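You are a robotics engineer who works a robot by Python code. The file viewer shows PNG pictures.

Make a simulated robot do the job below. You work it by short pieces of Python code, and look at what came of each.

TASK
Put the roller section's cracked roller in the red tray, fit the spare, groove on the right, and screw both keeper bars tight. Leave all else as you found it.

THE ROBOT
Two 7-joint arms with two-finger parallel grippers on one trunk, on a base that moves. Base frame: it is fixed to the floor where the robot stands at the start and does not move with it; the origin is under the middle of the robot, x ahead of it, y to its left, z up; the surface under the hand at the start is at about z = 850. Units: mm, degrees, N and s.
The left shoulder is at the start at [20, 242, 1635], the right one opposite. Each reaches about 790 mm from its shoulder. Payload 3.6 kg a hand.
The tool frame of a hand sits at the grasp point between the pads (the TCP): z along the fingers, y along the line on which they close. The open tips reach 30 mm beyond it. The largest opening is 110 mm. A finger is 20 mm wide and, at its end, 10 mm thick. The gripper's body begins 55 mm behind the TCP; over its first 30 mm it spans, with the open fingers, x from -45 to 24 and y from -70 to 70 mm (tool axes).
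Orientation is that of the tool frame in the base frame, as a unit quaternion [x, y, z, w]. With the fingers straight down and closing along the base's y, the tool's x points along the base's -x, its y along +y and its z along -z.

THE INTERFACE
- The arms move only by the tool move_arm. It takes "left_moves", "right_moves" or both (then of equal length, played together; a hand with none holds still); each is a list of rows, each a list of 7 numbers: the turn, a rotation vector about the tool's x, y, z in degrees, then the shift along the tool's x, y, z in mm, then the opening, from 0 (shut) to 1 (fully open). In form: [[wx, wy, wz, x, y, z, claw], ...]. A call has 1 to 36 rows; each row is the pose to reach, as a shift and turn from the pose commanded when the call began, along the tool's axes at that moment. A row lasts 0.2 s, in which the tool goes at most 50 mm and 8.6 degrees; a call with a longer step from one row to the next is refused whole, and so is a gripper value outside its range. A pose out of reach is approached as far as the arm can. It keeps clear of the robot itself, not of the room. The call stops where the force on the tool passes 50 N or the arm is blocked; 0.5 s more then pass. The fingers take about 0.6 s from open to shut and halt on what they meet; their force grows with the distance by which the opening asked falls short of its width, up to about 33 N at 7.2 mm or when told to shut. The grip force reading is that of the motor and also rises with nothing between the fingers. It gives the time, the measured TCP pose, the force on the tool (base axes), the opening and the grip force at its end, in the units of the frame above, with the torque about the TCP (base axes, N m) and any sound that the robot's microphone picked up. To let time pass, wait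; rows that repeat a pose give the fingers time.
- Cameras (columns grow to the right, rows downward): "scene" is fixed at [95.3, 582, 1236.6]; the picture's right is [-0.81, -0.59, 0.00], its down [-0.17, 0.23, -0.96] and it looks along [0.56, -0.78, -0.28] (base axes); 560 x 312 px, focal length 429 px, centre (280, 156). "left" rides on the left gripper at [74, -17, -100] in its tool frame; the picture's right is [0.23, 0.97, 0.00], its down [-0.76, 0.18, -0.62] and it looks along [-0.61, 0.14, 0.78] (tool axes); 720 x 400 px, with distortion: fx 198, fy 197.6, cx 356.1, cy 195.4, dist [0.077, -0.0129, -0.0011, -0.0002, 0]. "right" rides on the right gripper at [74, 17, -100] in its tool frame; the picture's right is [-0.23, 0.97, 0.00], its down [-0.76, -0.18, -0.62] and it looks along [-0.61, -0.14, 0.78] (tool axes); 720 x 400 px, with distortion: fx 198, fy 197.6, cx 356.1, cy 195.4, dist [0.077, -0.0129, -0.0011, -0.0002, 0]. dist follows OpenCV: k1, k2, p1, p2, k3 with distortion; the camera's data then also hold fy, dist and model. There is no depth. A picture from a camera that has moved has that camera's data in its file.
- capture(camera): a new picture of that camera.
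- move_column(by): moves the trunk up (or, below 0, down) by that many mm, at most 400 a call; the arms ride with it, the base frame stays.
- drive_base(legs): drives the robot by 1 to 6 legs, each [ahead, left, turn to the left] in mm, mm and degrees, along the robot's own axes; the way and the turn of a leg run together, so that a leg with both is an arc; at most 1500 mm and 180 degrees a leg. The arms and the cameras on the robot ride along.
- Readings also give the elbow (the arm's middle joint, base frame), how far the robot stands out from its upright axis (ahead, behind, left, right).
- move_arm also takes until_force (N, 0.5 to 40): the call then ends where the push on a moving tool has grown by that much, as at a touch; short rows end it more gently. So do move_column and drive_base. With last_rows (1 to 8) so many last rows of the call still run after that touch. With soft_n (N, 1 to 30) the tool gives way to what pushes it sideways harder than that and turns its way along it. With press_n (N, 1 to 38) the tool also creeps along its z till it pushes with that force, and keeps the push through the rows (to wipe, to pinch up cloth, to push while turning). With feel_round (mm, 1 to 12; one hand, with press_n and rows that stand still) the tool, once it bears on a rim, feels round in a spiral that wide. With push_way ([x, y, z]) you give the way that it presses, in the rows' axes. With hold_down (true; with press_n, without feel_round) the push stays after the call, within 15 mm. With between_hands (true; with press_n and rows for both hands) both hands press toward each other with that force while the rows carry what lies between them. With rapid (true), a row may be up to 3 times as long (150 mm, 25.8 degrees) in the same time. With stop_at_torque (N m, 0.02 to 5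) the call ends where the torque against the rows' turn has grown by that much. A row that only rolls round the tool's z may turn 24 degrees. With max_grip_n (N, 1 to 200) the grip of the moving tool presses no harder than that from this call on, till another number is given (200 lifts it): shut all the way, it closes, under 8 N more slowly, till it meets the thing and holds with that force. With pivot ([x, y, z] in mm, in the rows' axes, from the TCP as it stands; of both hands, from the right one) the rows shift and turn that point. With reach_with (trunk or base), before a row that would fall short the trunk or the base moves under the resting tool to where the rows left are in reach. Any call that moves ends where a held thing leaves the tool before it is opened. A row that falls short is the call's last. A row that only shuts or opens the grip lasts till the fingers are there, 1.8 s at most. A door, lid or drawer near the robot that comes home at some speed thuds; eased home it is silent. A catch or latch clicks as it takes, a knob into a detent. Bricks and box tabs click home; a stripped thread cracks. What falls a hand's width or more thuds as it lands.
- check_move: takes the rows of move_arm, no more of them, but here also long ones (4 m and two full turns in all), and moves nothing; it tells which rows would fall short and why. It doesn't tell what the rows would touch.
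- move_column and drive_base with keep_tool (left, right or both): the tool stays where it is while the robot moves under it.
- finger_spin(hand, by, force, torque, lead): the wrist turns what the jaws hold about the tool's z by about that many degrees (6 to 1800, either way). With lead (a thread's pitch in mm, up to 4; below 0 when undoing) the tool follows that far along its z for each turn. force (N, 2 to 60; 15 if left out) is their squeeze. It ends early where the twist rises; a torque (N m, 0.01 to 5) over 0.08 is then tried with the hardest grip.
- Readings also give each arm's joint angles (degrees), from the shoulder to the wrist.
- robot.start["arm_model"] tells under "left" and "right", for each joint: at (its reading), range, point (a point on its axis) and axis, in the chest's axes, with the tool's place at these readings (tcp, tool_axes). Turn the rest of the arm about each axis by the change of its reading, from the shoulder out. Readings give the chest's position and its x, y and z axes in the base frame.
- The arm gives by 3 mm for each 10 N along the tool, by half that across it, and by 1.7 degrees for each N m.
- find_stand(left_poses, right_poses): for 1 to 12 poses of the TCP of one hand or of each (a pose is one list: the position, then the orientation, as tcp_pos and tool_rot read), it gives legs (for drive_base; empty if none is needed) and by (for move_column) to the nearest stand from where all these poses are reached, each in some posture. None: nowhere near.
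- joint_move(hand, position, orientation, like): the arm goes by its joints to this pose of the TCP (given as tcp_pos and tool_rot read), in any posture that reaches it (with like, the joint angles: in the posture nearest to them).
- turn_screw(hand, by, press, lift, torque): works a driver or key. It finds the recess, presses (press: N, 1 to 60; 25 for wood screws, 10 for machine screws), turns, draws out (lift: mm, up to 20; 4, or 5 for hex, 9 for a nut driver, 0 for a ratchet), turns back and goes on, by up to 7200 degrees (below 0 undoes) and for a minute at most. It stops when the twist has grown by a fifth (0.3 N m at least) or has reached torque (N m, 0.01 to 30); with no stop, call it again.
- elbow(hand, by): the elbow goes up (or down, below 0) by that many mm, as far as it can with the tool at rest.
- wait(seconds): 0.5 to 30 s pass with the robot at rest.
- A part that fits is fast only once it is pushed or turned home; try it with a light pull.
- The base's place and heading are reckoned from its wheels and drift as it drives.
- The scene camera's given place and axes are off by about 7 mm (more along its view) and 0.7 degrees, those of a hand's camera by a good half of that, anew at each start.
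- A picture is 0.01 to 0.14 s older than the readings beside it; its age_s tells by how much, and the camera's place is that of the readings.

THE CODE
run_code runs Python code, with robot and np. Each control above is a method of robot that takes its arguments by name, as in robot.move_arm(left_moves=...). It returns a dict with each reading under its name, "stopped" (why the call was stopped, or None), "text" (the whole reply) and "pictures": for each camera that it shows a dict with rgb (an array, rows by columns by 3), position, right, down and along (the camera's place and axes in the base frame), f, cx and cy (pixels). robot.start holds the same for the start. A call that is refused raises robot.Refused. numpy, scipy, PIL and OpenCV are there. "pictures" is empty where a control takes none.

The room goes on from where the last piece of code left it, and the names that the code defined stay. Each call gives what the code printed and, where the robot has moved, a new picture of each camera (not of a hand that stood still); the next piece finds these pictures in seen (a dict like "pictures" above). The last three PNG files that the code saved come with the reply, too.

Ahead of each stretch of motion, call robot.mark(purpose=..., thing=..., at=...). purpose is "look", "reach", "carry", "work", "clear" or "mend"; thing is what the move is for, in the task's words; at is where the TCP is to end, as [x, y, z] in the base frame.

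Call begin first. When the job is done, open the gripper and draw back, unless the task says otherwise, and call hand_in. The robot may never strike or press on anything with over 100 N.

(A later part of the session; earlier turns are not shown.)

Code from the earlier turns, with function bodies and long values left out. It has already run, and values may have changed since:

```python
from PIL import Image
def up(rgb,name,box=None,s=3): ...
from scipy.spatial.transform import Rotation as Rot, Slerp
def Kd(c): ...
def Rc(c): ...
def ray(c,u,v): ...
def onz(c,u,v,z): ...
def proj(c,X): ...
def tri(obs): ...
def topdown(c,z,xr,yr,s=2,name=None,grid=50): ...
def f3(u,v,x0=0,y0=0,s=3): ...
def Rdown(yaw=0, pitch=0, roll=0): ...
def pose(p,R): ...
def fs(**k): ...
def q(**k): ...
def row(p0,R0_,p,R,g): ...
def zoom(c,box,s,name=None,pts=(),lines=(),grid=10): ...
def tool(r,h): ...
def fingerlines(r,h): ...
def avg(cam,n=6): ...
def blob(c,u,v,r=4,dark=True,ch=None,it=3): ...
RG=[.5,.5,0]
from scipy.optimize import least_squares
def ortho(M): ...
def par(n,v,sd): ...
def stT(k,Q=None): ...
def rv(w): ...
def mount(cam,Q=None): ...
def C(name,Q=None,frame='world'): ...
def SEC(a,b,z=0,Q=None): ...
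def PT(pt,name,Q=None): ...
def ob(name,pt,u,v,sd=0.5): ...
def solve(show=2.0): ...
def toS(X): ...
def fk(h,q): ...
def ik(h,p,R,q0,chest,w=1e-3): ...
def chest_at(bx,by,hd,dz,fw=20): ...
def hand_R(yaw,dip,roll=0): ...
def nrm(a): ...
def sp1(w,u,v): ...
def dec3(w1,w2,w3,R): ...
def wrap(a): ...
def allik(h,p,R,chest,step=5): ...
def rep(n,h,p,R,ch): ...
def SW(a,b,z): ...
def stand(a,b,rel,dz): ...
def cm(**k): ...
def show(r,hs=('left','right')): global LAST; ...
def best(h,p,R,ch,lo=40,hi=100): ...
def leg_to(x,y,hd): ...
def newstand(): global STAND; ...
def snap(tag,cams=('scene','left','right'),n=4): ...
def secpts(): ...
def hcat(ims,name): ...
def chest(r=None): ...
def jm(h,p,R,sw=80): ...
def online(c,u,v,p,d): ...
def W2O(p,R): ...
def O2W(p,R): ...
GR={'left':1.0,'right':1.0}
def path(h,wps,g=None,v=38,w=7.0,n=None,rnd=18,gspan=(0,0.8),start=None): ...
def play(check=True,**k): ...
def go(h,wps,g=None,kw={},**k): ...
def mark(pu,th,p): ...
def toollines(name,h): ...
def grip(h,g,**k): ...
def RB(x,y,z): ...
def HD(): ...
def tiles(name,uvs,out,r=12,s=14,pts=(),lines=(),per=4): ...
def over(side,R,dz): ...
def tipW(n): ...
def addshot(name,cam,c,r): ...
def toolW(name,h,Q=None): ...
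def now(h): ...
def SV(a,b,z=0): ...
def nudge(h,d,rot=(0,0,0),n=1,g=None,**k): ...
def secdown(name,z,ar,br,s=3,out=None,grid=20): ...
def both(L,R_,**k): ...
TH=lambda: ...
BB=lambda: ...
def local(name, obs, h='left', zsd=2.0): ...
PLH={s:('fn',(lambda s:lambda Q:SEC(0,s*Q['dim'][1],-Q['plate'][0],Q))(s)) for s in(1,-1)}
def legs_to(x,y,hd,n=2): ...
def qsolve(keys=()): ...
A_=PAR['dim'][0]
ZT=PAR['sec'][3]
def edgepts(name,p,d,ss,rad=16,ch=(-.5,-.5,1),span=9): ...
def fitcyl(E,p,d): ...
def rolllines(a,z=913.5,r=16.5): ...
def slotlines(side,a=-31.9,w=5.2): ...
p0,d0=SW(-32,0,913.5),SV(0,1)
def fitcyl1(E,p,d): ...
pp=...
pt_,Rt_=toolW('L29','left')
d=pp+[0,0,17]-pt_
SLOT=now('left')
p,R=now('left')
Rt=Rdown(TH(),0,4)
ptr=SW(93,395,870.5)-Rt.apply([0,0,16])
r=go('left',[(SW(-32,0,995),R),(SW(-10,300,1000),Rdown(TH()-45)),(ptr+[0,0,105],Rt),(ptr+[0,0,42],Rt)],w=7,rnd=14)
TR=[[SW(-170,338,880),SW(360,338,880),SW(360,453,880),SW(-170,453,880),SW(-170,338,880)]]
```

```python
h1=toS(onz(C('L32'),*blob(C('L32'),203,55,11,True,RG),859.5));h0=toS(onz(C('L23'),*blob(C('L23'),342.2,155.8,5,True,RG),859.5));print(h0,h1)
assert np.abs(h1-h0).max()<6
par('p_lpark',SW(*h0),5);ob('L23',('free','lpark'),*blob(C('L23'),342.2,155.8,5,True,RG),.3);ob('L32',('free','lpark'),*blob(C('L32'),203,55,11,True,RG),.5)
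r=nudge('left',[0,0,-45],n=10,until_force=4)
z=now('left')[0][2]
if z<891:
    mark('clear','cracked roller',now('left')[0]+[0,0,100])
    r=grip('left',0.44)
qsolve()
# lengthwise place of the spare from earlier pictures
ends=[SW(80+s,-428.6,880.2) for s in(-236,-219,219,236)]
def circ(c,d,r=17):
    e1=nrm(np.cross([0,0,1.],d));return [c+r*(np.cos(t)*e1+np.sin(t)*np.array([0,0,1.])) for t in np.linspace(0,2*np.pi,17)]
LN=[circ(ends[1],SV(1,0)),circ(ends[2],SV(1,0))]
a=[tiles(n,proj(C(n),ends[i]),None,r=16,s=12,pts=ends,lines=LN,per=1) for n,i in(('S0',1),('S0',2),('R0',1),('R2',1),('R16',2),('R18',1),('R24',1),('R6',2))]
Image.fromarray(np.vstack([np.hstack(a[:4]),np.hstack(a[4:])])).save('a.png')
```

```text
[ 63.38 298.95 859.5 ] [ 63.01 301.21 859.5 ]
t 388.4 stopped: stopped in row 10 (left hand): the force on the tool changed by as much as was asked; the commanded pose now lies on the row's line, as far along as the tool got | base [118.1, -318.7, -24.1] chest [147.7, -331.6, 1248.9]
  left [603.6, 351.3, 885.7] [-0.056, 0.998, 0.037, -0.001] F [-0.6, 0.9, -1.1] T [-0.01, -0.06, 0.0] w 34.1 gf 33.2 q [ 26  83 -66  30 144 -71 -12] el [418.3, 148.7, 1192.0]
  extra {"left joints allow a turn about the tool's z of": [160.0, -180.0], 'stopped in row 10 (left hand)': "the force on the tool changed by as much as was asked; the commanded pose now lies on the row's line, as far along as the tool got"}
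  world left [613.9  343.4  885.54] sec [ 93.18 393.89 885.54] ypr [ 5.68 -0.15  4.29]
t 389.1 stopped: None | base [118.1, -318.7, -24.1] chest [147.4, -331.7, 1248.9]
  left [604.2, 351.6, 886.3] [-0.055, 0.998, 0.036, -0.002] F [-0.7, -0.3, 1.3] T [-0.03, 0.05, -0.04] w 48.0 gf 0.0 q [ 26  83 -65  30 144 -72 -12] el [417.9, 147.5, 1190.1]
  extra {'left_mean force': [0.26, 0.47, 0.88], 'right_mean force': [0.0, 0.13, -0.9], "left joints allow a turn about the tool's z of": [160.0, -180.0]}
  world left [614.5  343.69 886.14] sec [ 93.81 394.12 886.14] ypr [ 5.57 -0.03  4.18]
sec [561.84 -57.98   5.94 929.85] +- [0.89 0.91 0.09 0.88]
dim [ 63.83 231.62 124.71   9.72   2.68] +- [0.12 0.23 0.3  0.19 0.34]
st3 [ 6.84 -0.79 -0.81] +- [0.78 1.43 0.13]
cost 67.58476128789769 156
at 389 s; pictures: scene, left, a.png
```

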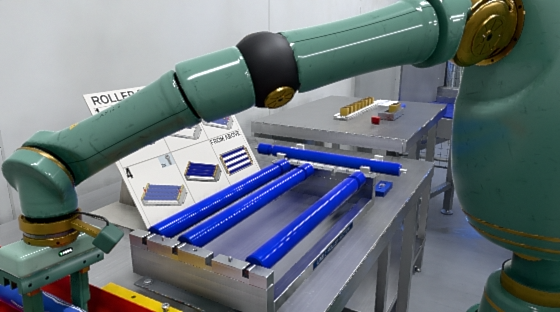

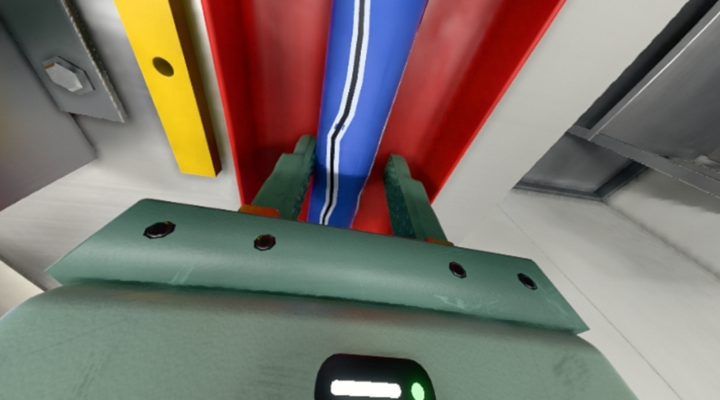

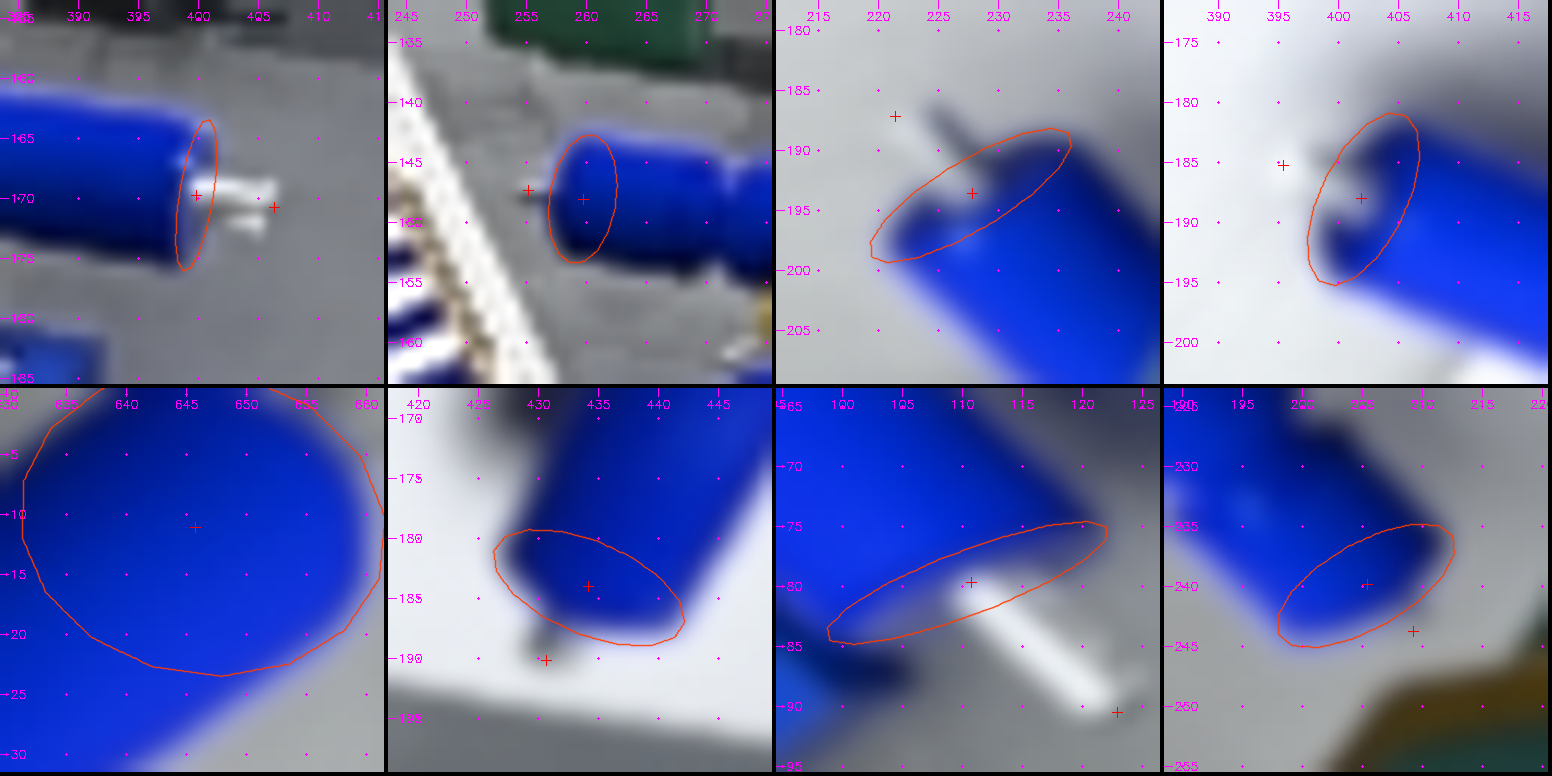

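```python
p,R=now('left');ps=SW(80.5,-428.6,896.5);Rs=Rdown(TH())
mark('reach','spare roller',ps)
rep('spare','left',*W2O(ps,Rs),chest())
r=go('left',[(p+R.apply([0,0,-115]),R),(SW(80.5,-410,1000),Rs),(ps+[0,0,42],Rs)],v=46,rnd=18)
snap(33,('left','scene'))
d0=SV(1,0);pp,yy=fitcyl1(edgepts('L33',SW(80.5,-428.6,880.3),d0,np.arange(-100,100,6)),SW(80.5,-428.6,880.3),d0)
print(toS(toolW('L33','left')[0]))
zoom(C('L33'),(160,0,600,250),3,'a.png',lines=toollines('L33','left')+[[SW(-100,-428.6,880.3),SW(300,-428.6,880.3)]],grid=20)
hcat([secdown('L33',855,(-60,260),(-520,-280),3),secdown('L24',855,(-60,260),(-520,-280),3)],'b.png')
```

```text
spare          D=571 | -1 sw[-25,145] best 85 mg 31 [ 78   8 -88  48 105 -93 100] el[ 542 -225 1153] | +1 sw[15,145] best 85 mg 31 [  78    8  -88   48 -131   93 -136] el[ 542 -225 1153] 
t 395.2 stopped: None | base [118.1, -318.7, -24.1] chest [147.4, -330.7, 1249.1]
  left [690.5, -467.0, 935.8] [-0.06, 0.998, 0.0, 0.003] F [-0.6, -0.2, -0.3] T [0.02, 0.0, 0.02] w 48.0 gf 0.0 q [  68    6  -56   53   89 -117  107] el [529.1, -226.3, 1118.3]
  extra {"left joints allow a turn about the tool's z of": [270.0, -60.0]}
  world left [ 690.2  -476.18  935.7 ] sec [  84.43 -429.23  935.7 ] ypr [ 6.08 -0.38  0.02]
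n 58 shift,yaw,r [-0.22 -0.1  16.11] mad 0.16 sec [  80.5  -428.82  880.3 ]
[  83.87 -429.05  936.58]
at 395 s; pictures: scene, left, a.png, b.png
```

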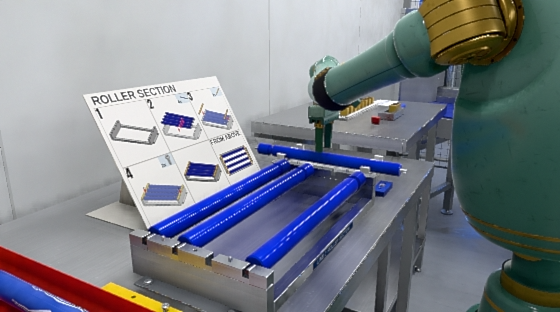

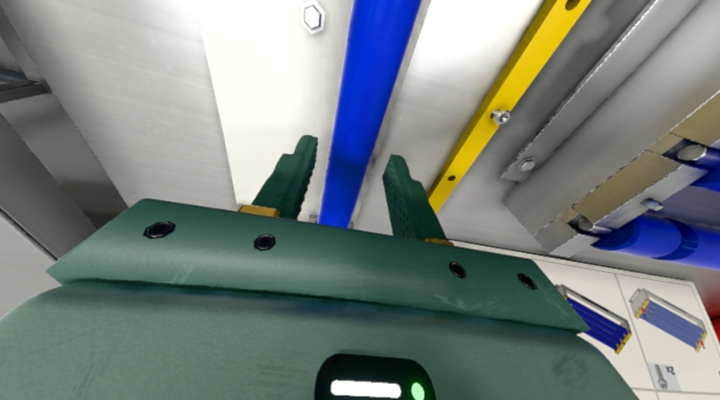

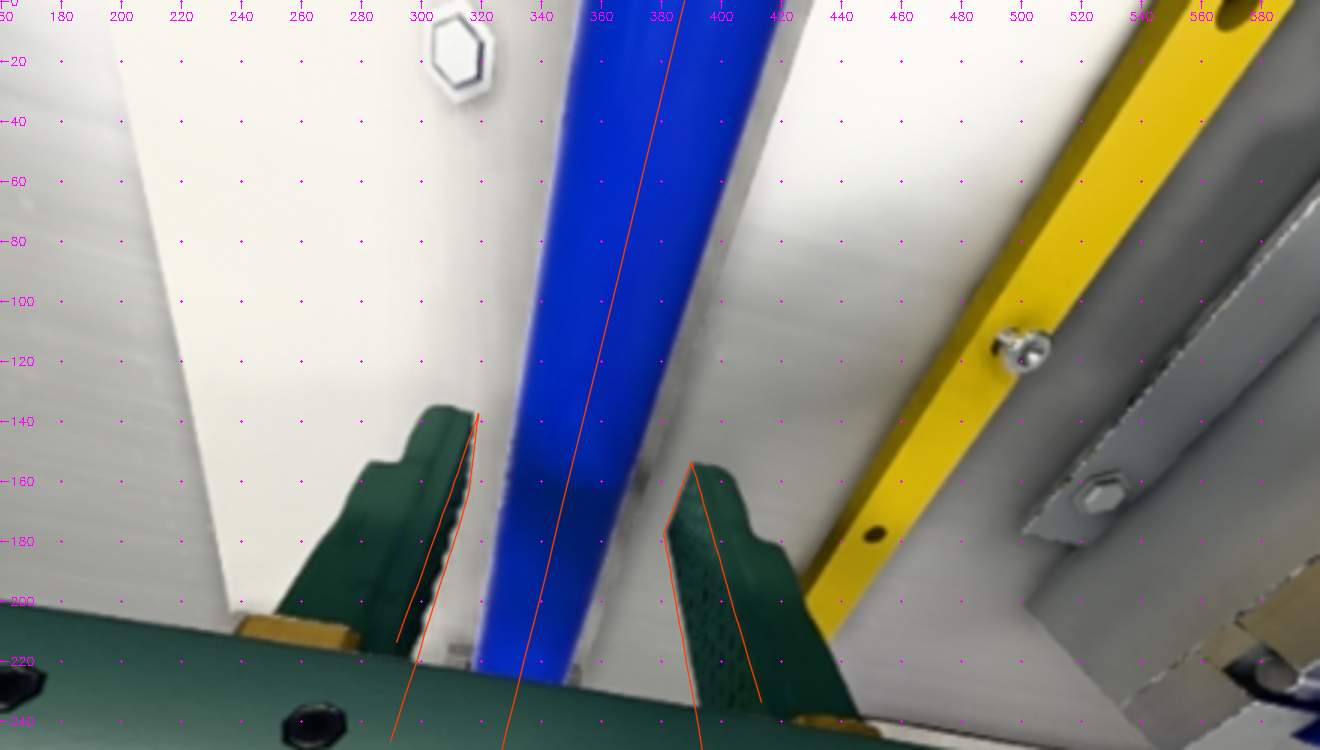

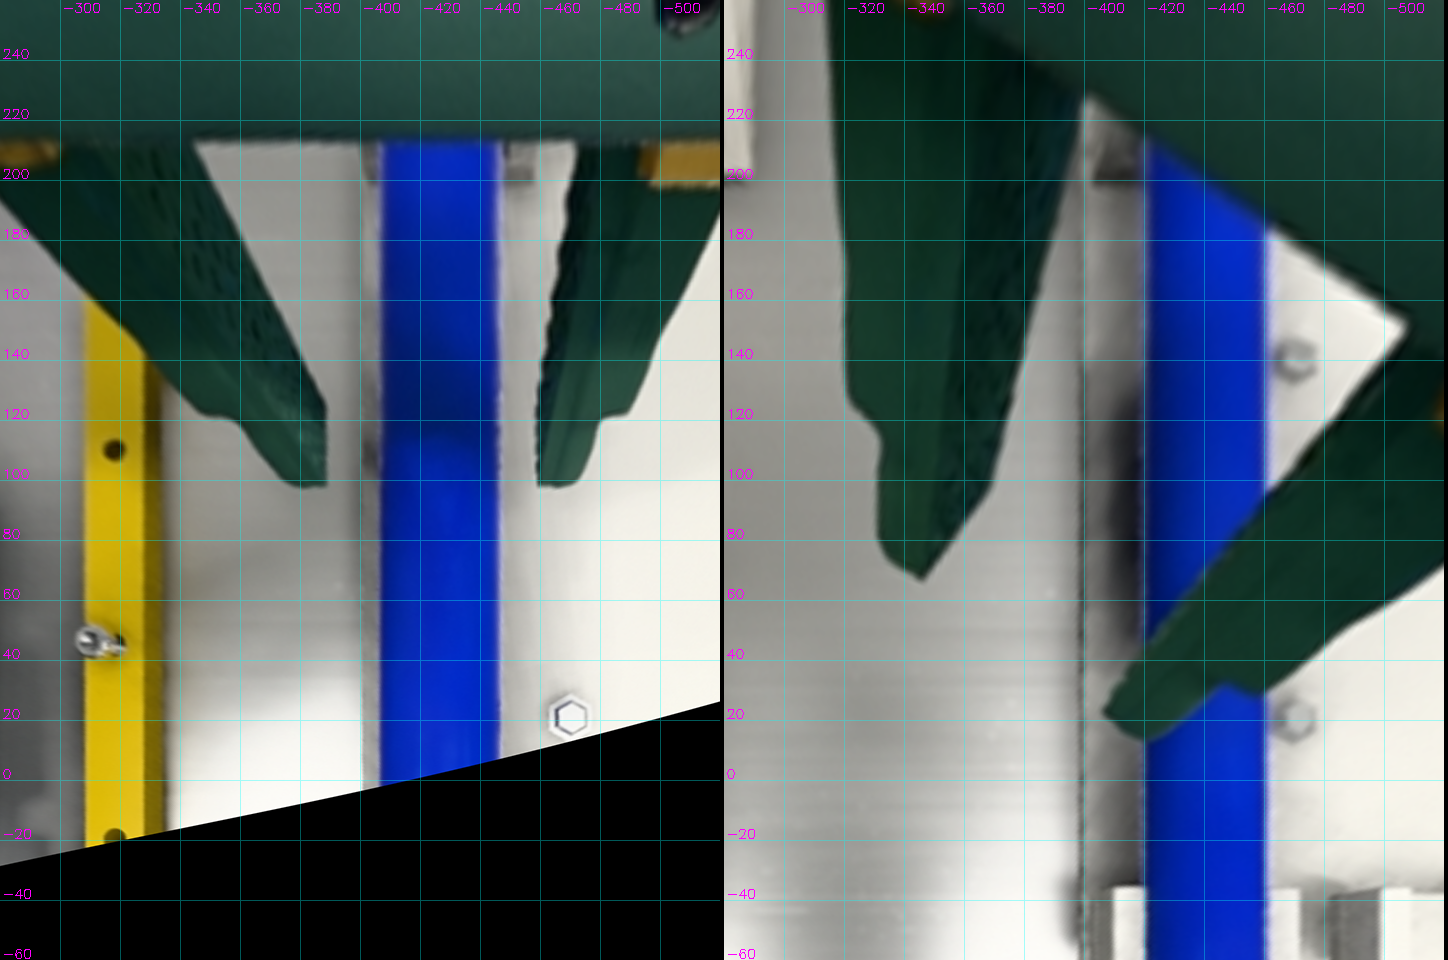

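```python
pt_,Rt_=toolW('L33','left');d=SW(80.7,-428.8,896)-pt_
rot=(Rdown(TH())*Rot.from_matrix(Rt_).inv()).as_rotvec(degrees=True);print(d,rot)
r=nudge('left',d,rot,n=4)
r=grip('left',0)
snap(34,('left','scene'));print(toS(toolW('L34','left')[0]))
if 30<r['left_grip_width']<37:
    mark('carry','spare roller',SLOT[0])
    r=nudge('left',[0,0,25],n=5,until_force=14)
```

```text
[ -3.18  -0.08 -40.58] [-0.11  0.37 -0.07]
t 396.5 stopped: None | base [118.1, -318.7, -24.1] chest [147.4, -330.8, 1249.1]
  left [686.6, -466.9, 898.0] [-0.059, 0.998, -0.001, -0.002] F [0.2, -0.1, -0.2] T [0.0, 0.01, -0.01] w 48.0 gf 0.1 q [  66    5  -57   49   84 -110  101] el [518.1, -231.4, 1107.8]
  extra {"left joints allow a turn about the tool's z of": [270.0, -70.0]}
  world left [ 686.3  -476.02  897.9 ] sec [  80.56 -428.67  897.9 ] ypr [ 5.97  0.2  -0.06]
t 397.0 stopped: None | base [118.1, -318.7, -24.1] chest [147.3, -330.8, 1249.1]
  left [686.8, -467.3, 899.0] [-0.059, 0.998, -0.001, -0.002] F [-0.1, -0.8, -0.2] T [-0.05, -0.01, 0.05] w 34.2 gf 32.6 q [  66    5  -57   49   84 -110  101] el [518.5, -230.7, 1105.6]
  extra {'left_mean force': [0.08, -1.2, 0.06], 'right_mean force': [0.11, 0.22, -0.78], "left joints allow a turn about the tool's z of": [270.0, -70.0]}
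  world left [ 686.49 -476.42  898.9 ] sec [  80.72 -429.09  898.9 ] ypr [ 5.97  0.2  -0.06]
[  80.95 -429.26  898.65]
t 398.5 stopped: None | base [118.1, -318.7, -24.1] chest [147.7, -330.9, 1249.1]
  left [687.5, -466.3, 923.6] [-0.059, 0.998, -0.001, -0.002] F [-0.3, 0.4, -3.3] T [0.03, -0.06, -0.01] w 34.2 gf 32.8 q [  67    6  -56   52   88 -115  105] el [524.2, -224.4, 1113.5]
  extra {"left joints allow a turn about the tool's z of": [270.0, -60.0]}
  world left [ 687.21 -475.43  923.5 ] sec [  81.53 -428.18  923.5 ] ypr [ 5.97  0.2  -0.06]
at 398 s; pictures: scene, left
```

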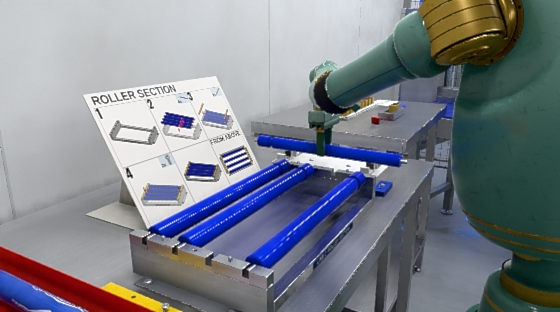

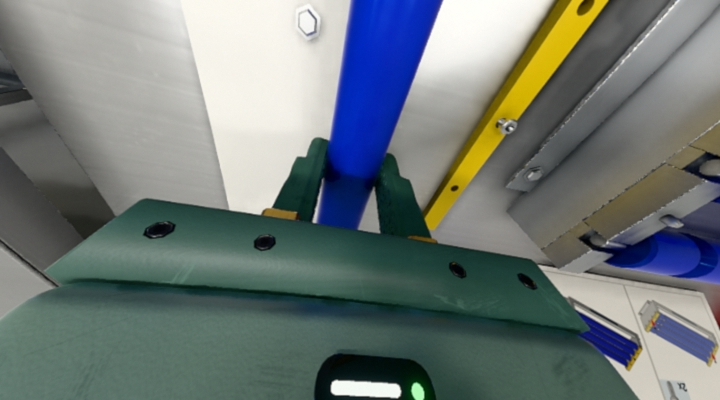

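```python
p,R=now('left');p31,R31=toolW('L31','left');p30,R30=toolW('L30','left');print(toS(p31),toS(p30))
ph=(p31+p30)/2;ph[2]=956;Rr_=Rdown(TH()-90)
r=go('left',[(SW(75,-428,1000),R),(SW(25,-350,1003),Rdown(TH()-30)),(ph+[0,0,44],Rr_),(ph,Rr_)],w=7,rnd=12)
snap(35,('left','scene'),6)
print(toS(toolW('L35','left')[0]))
Image.fromarray(np.vstack([np.hstack([zoom(C(n),(195,220,255,270),10),zoom(C(n),(305,145,365,195),10),zoom(C(n),(235,0,485,250),2,grid=50)]) for n in ()]+[np.hstack([zoom(C('S'+n),(195,220,255,270),10),zoom(C('S'+n),(305,145,365,195),10),zoom(C('L'+n),(235,0,485,250),2,grid=50)]) for n in('31','35')])).save('a.png')
```

```text
[-32.69  -0.59 954.39] [-33.46  -0.65 929.28]
t 402.7 stopped: None | base [118.1, -318.7, -24.1] chest [147.2, -330.2, 1249.5]
  left [521.5, -55.1, 954.7] [0.663, 0.749, -0.002, -0.001] F [0.0, 0.3, -3.3] T [-0.01, 0.01, 0.04] w 34.2 gf 33.1 q [ -21   54   23  135  111 -135   16] el [317.6, 138.8, 1077.1]
  extra {"left joints allow a turn about the tool's z of": [200.0, -160.0]}
  world left [527.06 -61.92 954.6 ] sec [-35.    -0.33 954.6 ] ypr [-83.83  -0.02  -0.21]
[-34.62   0.31 955.04]
at 403 s; pictures: scene, left, a.png
```

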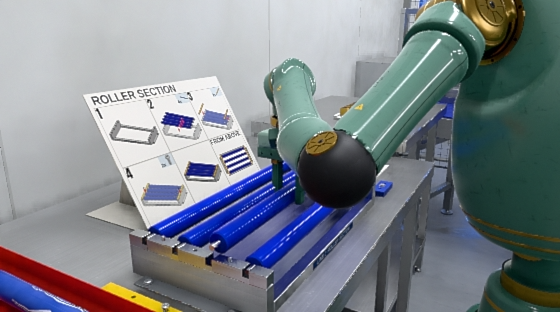

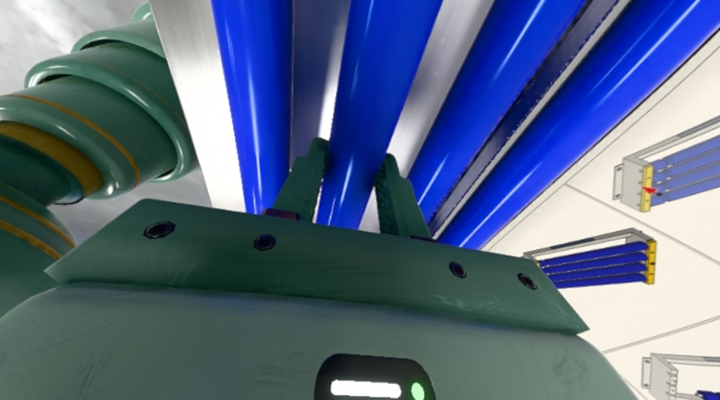

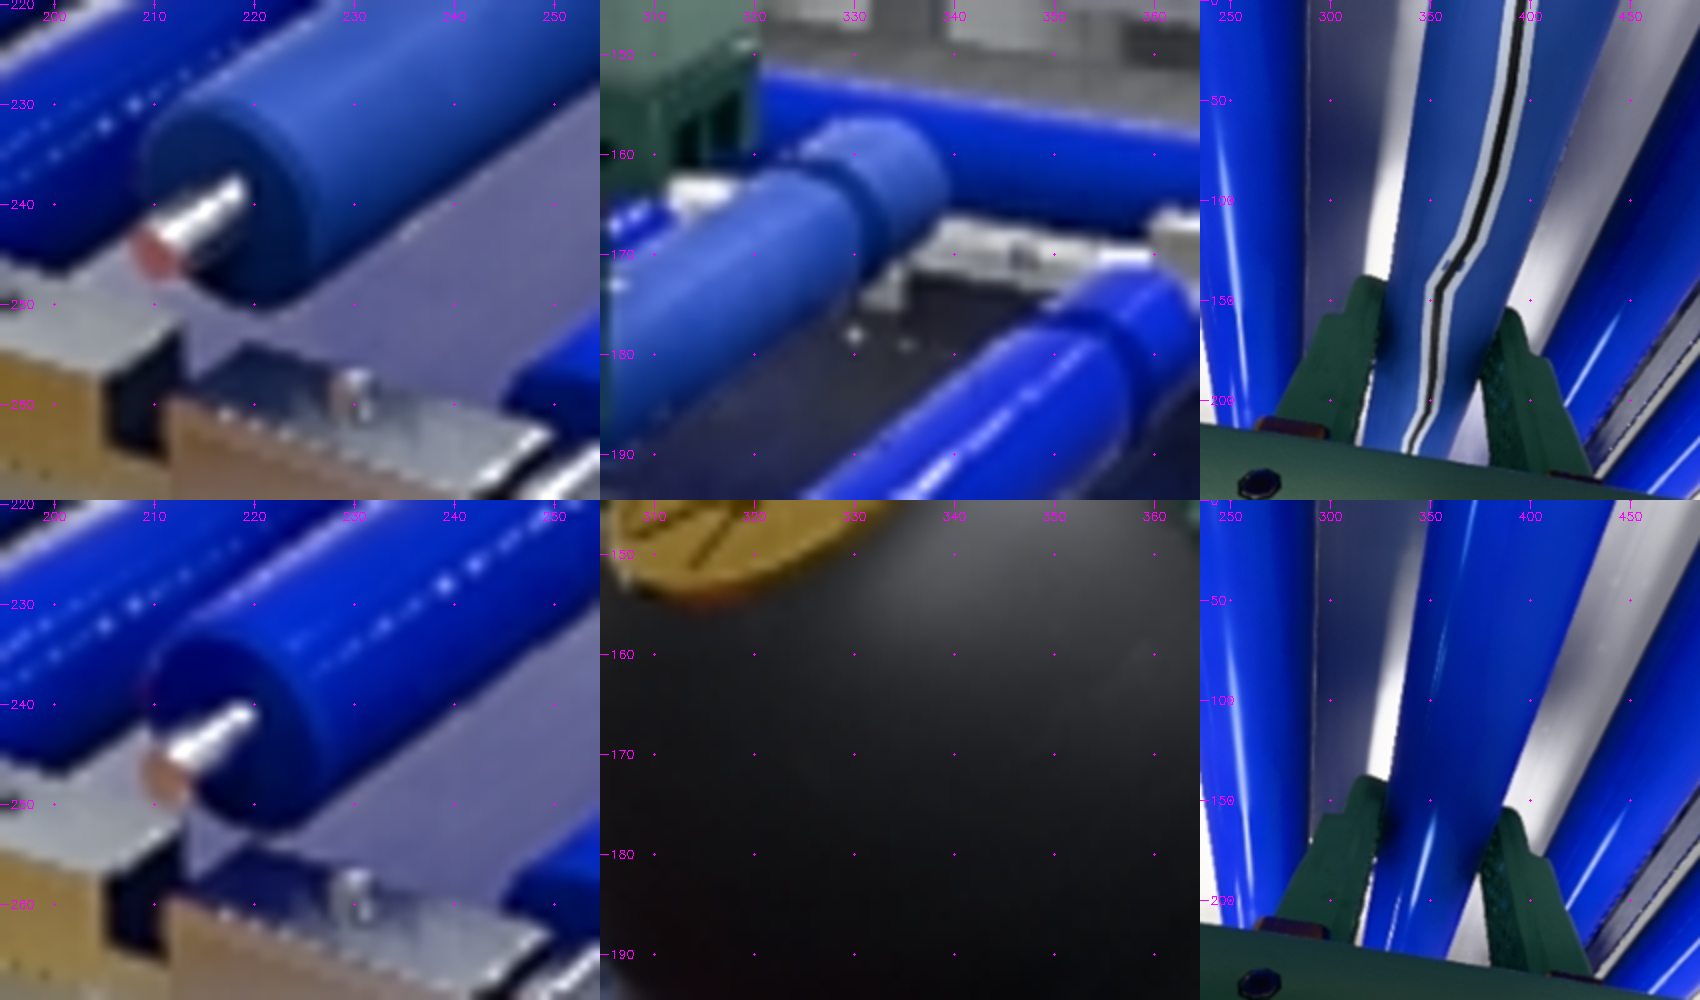

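```python
d0=SV(0,1)
for n,zr in(('L30',913.5),('L31',938),('L35',936.5)):
    print(n,toS(toolW(n,'left')[0]))
    for a,z,ss in((31.9,913.5,np.arange(10,110,5)),(95.7,913.5,np.arange(-70,110,5)),(-33,zr,np.r_[20:80:4,-62:-30:4])):
        fitcyl1(edgepts(n,SW(a,0,z),d0,ss,span=6),SW(a,0,z),d0)
c=C('S35');X=SW(-32,236,938)
print(proj(c,X),[proj(c,X+SV(*e))[0]-proj(c,X)[0] for e in np.eye(3)])
Image.fromarray(np.hstack([zoom(C(n),(195,225,240,270),12,lines=slotlines(1)+[circ(SW(-31.9,236,z),d0,4),circ(SW(-31.9,219,z),d0,17)]) for n,z in(('S30',913.5),('S31',938),('S35',936))])).save('a.png')
```

```text
L30 [-33.46  -0.65 929.28]
n 19 shift,yaw,r [ 0.74  0.12 16.61] mad 0.12 sec [ 31.16  -0.   913.5 ]
n 57 shift,yaw,r [ 0.52 -0.12 16.18] mad 0.07 sec [ 95.18  -0.   913.5 ]
n 35 shift,yaw,r [ 0.58 -0.17 16.84] mad 0.18 sec [-33.58  -0.   913.5 ]
L31 [-32.69  -0.59 954.39]
n 21 shift,yaw,r [-0.05  0.1  16.66] mad 0.08 sec [ 31.95   0.   913.5 ]
n 68 shift,yaw,r [-0.05 -0.08 16.3 ] mad 0.1 sec [ 95.75   0.   913.5 ]
n 41 shift,yaw,r [-0.21 -0.15 17.04] mad 0.17 sec [-32.79   0.   938.  ]
L35 [-34.62   0.31 955.04]
n 22 shift,yaw,r [ 0.29  0.03 16.83] mad 0.06 sec [ 31.61  -0.   913.5 ]
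n 68 shift,yaw,r [ 0.29  0.04 16.28] mad 0.07 sec [ 95.41  -0.   913.5 ]
n 40 shift,yaw,r [ 1.63  0.03 16.97] mad 0.15 sec [-34.63  -0.   936.5 ]
[[209.64 245.39]] [array([-0.55, -0.17]), array([-0.44,  0.29]), array([-0.03, -0.63])]
at 403 s; pictures: a.png
```

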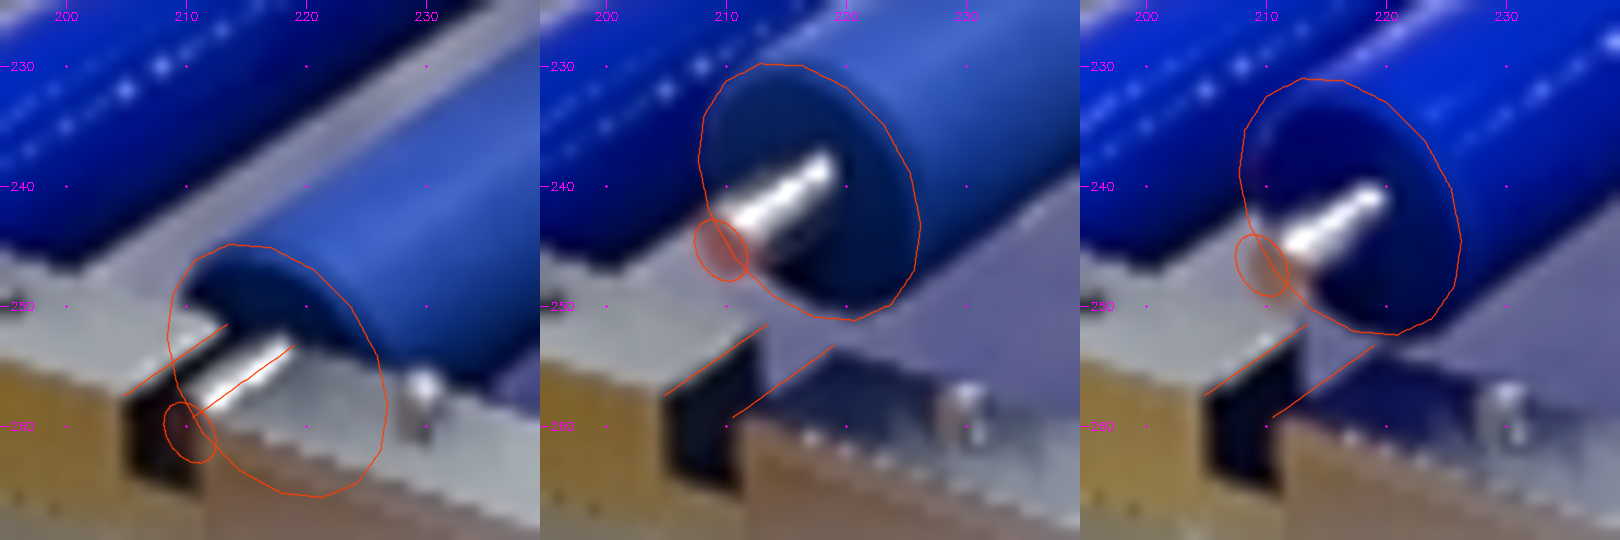

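```python
def relrows(h,ds,rot=(0,0,0)):
    p,R=now(h);return [row(p,R,p+np.array(d),Rot.from_rotvec(rot,degrees=True)*R,GR[h]) for d in ds]
r=play(check=False,left_moves=relrows('left',[SV(2.1,0,-z) for z in(3,7,11,14,17,20,22,24,26,27)]),until_force=5)
snap(36,('left','scene'),6);print(toS(toolW('L36','left')[0]))
Image.fromarray(np.hstack([zoom(C(n),(195,225,270,285),10) for n in('S30','S36')])).save('a.png')
```

```text
t 405.2 stopped: stopped in row 10 (left hand): the force on the tool changed by as much as was asked; the commanded pose now lies on the row's line, as far along as the tool got | base [118.1, -318.7, -24.1] chest [147.5, -330.5, 1249.5]
  left [525.2, -55.0, 931.9] [0.665, 0.747, -0.001, -0.001] F [0.9, -0.2, -1.6] T [0.33, 0.06, -0.05] w 34.2 gf 33.2 q [ -20   50   20  132  105 -134   12] el [306.3, 129.7, 1061.9]
  extra {"left joints allow a turn about the tool's z of": [190.0, -160.0], 'stopped in row 10 (left hand)': "the force on the tool changed by as much as was asked; the commanded pose now lies on the row's line, as far along as the tool got"}
  world left [530.76 -61.87 931.8 ] sec [-31.32  -0.66 931.8 ] ypr [-84.15   0.05  -0.13]
[-32.6   -0.16 931.99]
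at 405 s; pictures: scene, left, a.png
```

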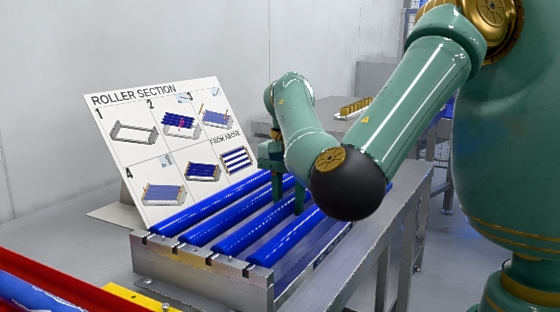

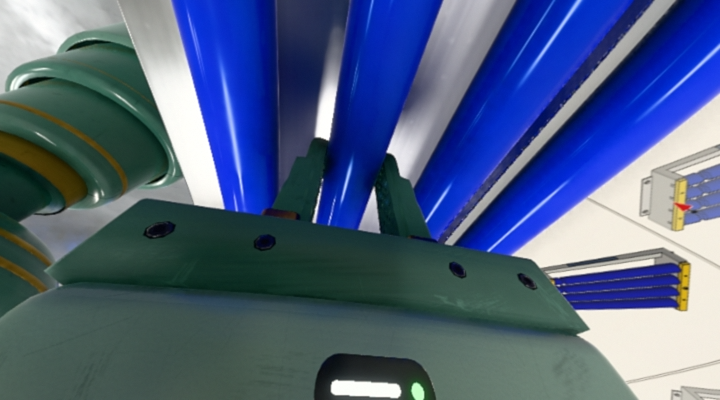

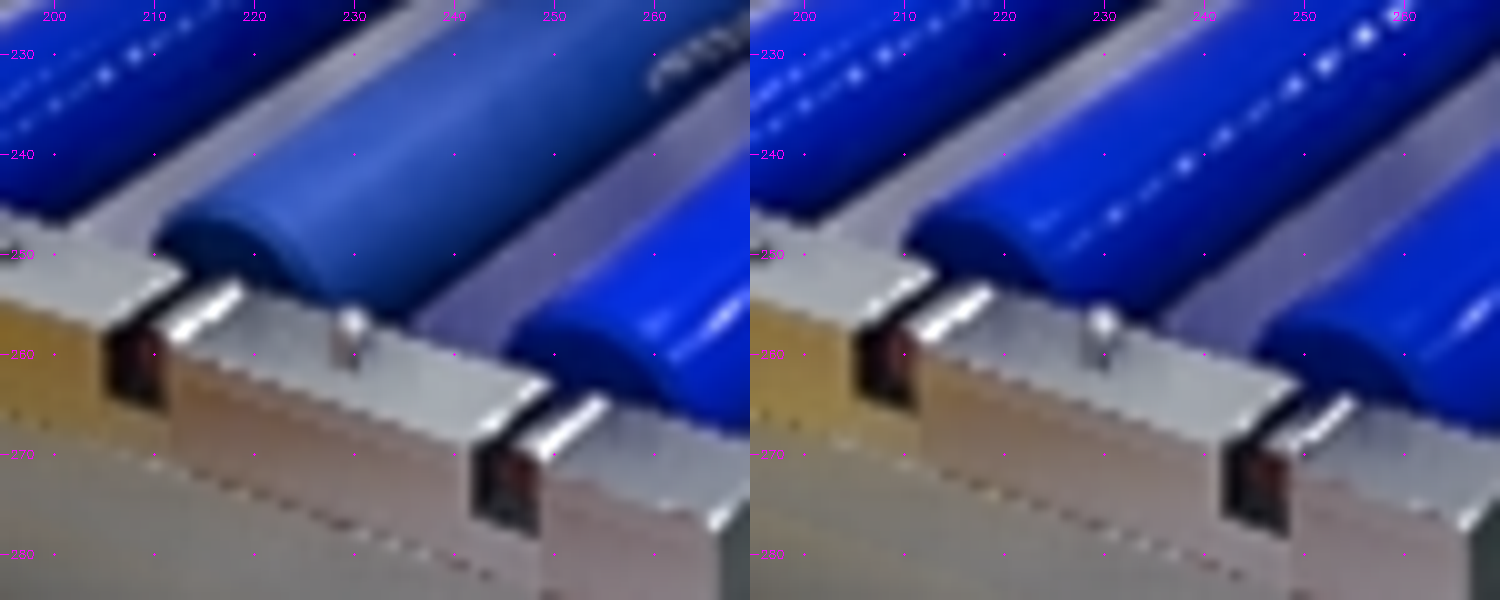

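```python
p,R=now('left')
mark('clear','spare roller',p+[0,0,60])
r=grip('left',0.43)
pk=SW(44.5,-319.5,882.5);Rs=Rdown(TH())
mark('reach','right keeper bar',pk)
r=go('left',[(p+[0,0,66],R),(SW(44.5,-319.5,992),Rs)],0.33,w=8,rnd=12,gspan=(0.25,0.8))
snap(37,('left','scene'))
PINS=lambda s:[SW(k*A_,s*BB(),ZT-3) for k in(-1,1)]
zoom(C('L37'),(300,0,600,250),5,'a.png',lines=slotlines(-1),pts=[PT(PLH[-1],None)]+PINS(-1)+[SW(44.5+k*A_,-319.5,859.5) for k in(1,-1)])
zoom(C('S37'),(260,140,400,210),10,'b.png')
```

```text
t 405.7 stopped: None | base [118.1, -318.7, -24.1] chest [147.3, -330.5, 1249.5]
  left [522.9, -55.2, 932.1] [0.665, 0.747, -0.001, -0.001] F [-0.1, -0.4, -0.7] T [-0.01, 0.0, 0.0] w 47.1 gf 0.1 q [ -20   50   19  132  105 -134   12] el [306.3, 129.7, 1061.9]
  extra {'left_mean force': [0.54, -0.22, -0.71], 'right_mean force': [0.01, -0.04, -0.77], "left joints allow a turn about the tool's z of": [190.0, -160.0]}
  world left [528.45 -62.04 932.  ] sec [-33.62  -0.59 932.  ] ypr [-84.15   0.05  -0.13]
t 409.3 stopped: None | base [118.1, -318.7, -24.1] chest [147.3, -330.5, 1249.3]
  left [641.2, -360.0, 992.0] [-0.063, 0.998, 0.0, 0.0] F [0.4, 0.3, 0.1] T [-0.02, -0.02, 0.0] w 35.3 gf 0.1 q [  65   30  -58   94  113 -134  133] el [547.6, -91.1, 1112.5]
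  extra {"left joints allow a turn about the tool's z of": [320.0, -40.0]}
  world left [ 642.42 -368.49  991.9 ] sec [  48.04 -317.18  991.9 ] ypr [ 6.43 -0.03  0.04]
at 409 s; pictures: scene, left, a.png, b.png
```

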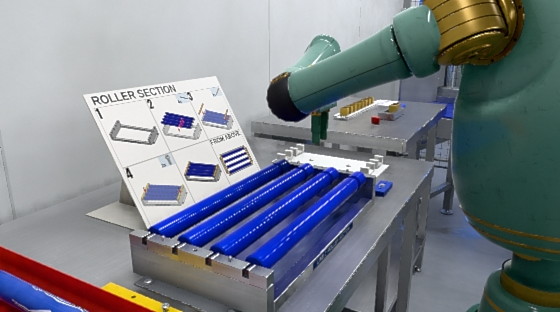

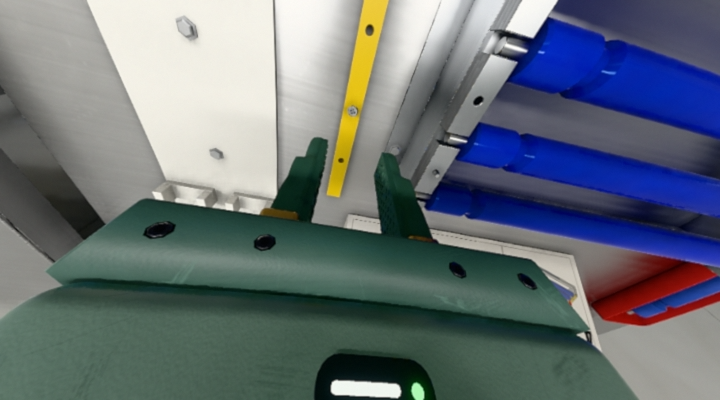

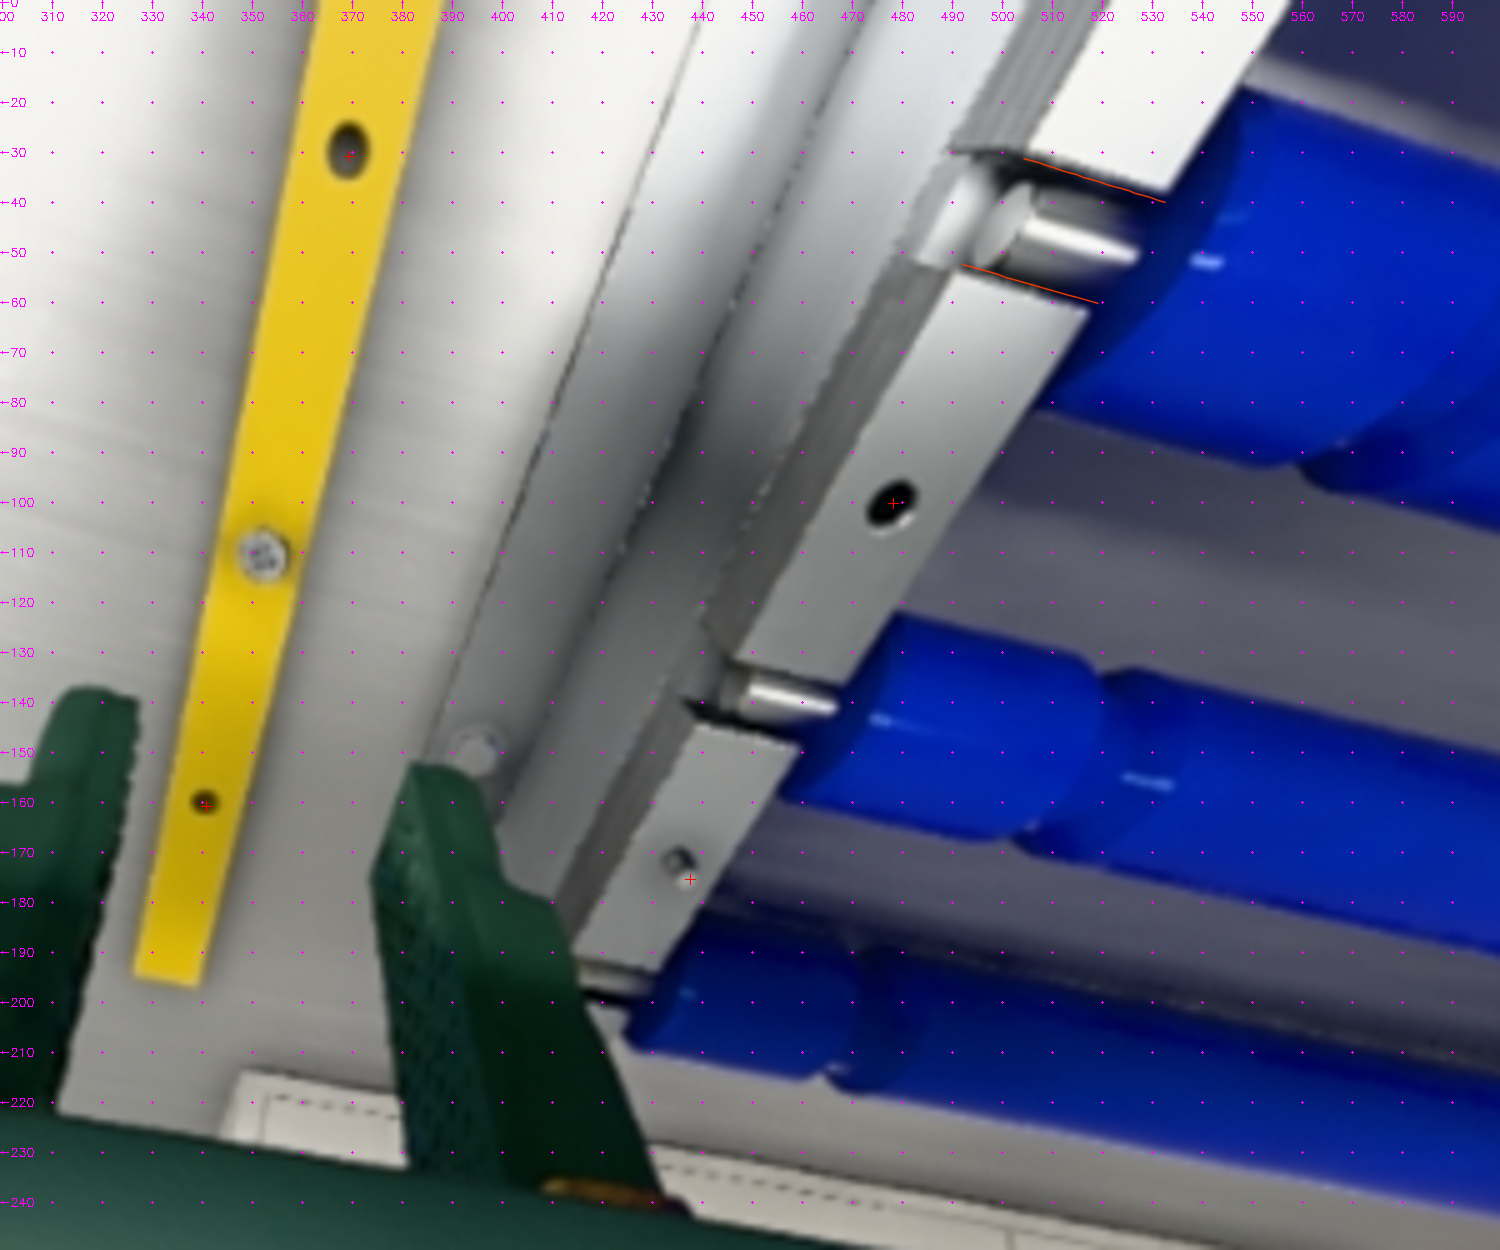

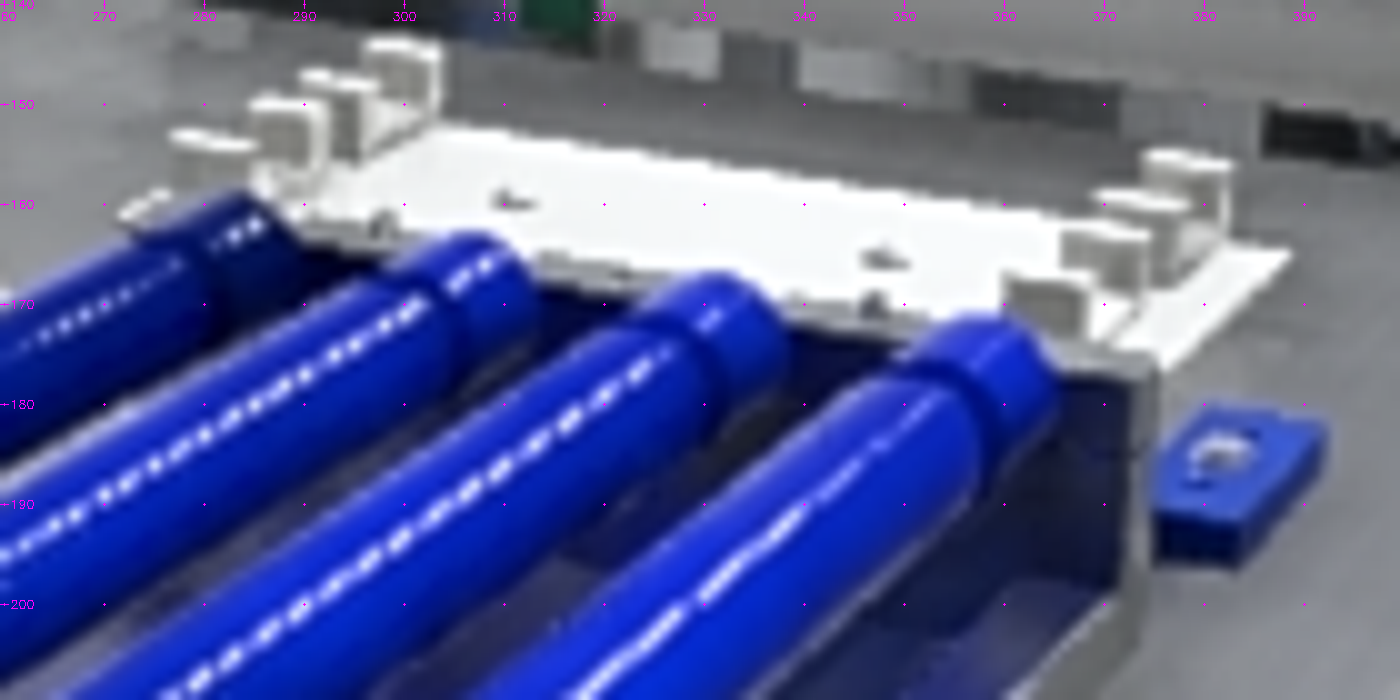

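```python
c=C('L37');hn=onz(c,369.2,29.6,859.5);hf=onz(c,340.6,159.9,859.5);cen=(hn+hf)/2;yb=np.degrees(np.arctan2(*(hf-hn)[[1,0]]));print(toS(cen),yb,np.linalg.norm(hf-hn))
def to_pose(name,h,p,R,**k):
    pt_,Rt_=toolW(name,h);return path(h,[(p,R)] if not isinstance(p,list) else [(a,R) for a in p],start=(pt_,Rot.from_matrix(Rt_)),**k)
cen[2]=883
r=play(left_moves=to_pose('L37','left',cen,Rdown(yb),v=26))
r=grip('left',0)
snap(38,('left',));print(toS(toolW('L38','left')[0]))
if 17<r['left_grip_width']<22:
    mark('carry','right keeper bar',SW(0,-BB(),953))
    p=toolW('L38','left')[0]
    r=play(left_moves=to_pose('L38','left',[p+[0,0,92],SW(0,-BB(),980),SW(0,-BB(),966)],Rdown(TH()),v=26,rnd=7))
    snap(39,('left','scene'));print(toS(toolW('L39','left')[0]))
    hcat([zoom(C('L27'),(320,0,440,190),6),zoom(C('L39'),(320,0,440,190),6,pts=PINS(-1))],'a.png')
```

```text
[  43.54 -320.    859.5 ] 5.838276153825343 126.92008337093247
t 411.0 stopped: None | base [118.1, -318.7, -24.1] chest [147.3, -330.7, 1249.3]
  left [637.2, -364.6, 882.2] [-0.058, 0.998, 0.003, -0.001] F [-0.3, -0.1, 0.9] T [0.02, 0.01, 0.04] w 35.3 gf 0.0 q [  51   25  -54   85   91 -121  116] el [508.7, -105.4, 1054.6]
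  extra {"left joints allow a turn about the tool's z of": [280.0, -50.0]}
  world left [ 638.35 -373.03  882.1 ] sec [  43.53 -321.28  882.1 ] ypr [5.86 0.06 0.39]
t 411.5 stopped: None | base [118.1, -318.7, -24.1] chest [147.4, -330.7, 1249.3]
  left [637.7, -365.0, 882.0] [-0.058, 0.998, 0.003, -0.001] F [0.1, 0.7, 0.0] T [0.02, 0.0, -0.01] w 17.8 gf 33.1 q [  51   25  -54   85   91 -121  116] el [510.0, -106.7, 1053.4]
  extra {'left_mean force': [0.08, 0.13, 0.02], 'right_mean force': [-0.12, -0.19, -0.48], "left joints allow a turn about the tool's z of": [280.0, -50.0]}
  world left [ 638.85 -373.44  881.9 ] sec [  43.98 -321.73  881.9 ] ypr [5.86 0.06 0.39]
[  43.47 -322.12  882.97]
t 414.3 stopped: None | base [118.1, -318.7, -24.1] chest [147.5, -330.6, 1248.9]
  left [583.6, -279.1, 965.1] [-0.058, 0.998, -0.003, -0.002] F [0.4, -0.4, 0.2] T [0.02, 0.02, 0.03] w 17.8 gf 32.6 q [  53   46  -54  116  112 -130  135] el [516.4, -2.3, 1101.4]
  extra {"left joints allow a turn about the tool's z of": [320.0, -40.0]}
  world left [ 585.97 -286.78  965.  ] sec [   0.35 -230.07  965.  ] ypr [ 5.85  0.22 -0.29]
[   0.17 -229.6   964.57]
at 414 s; pictures: scene, left, a.png
```

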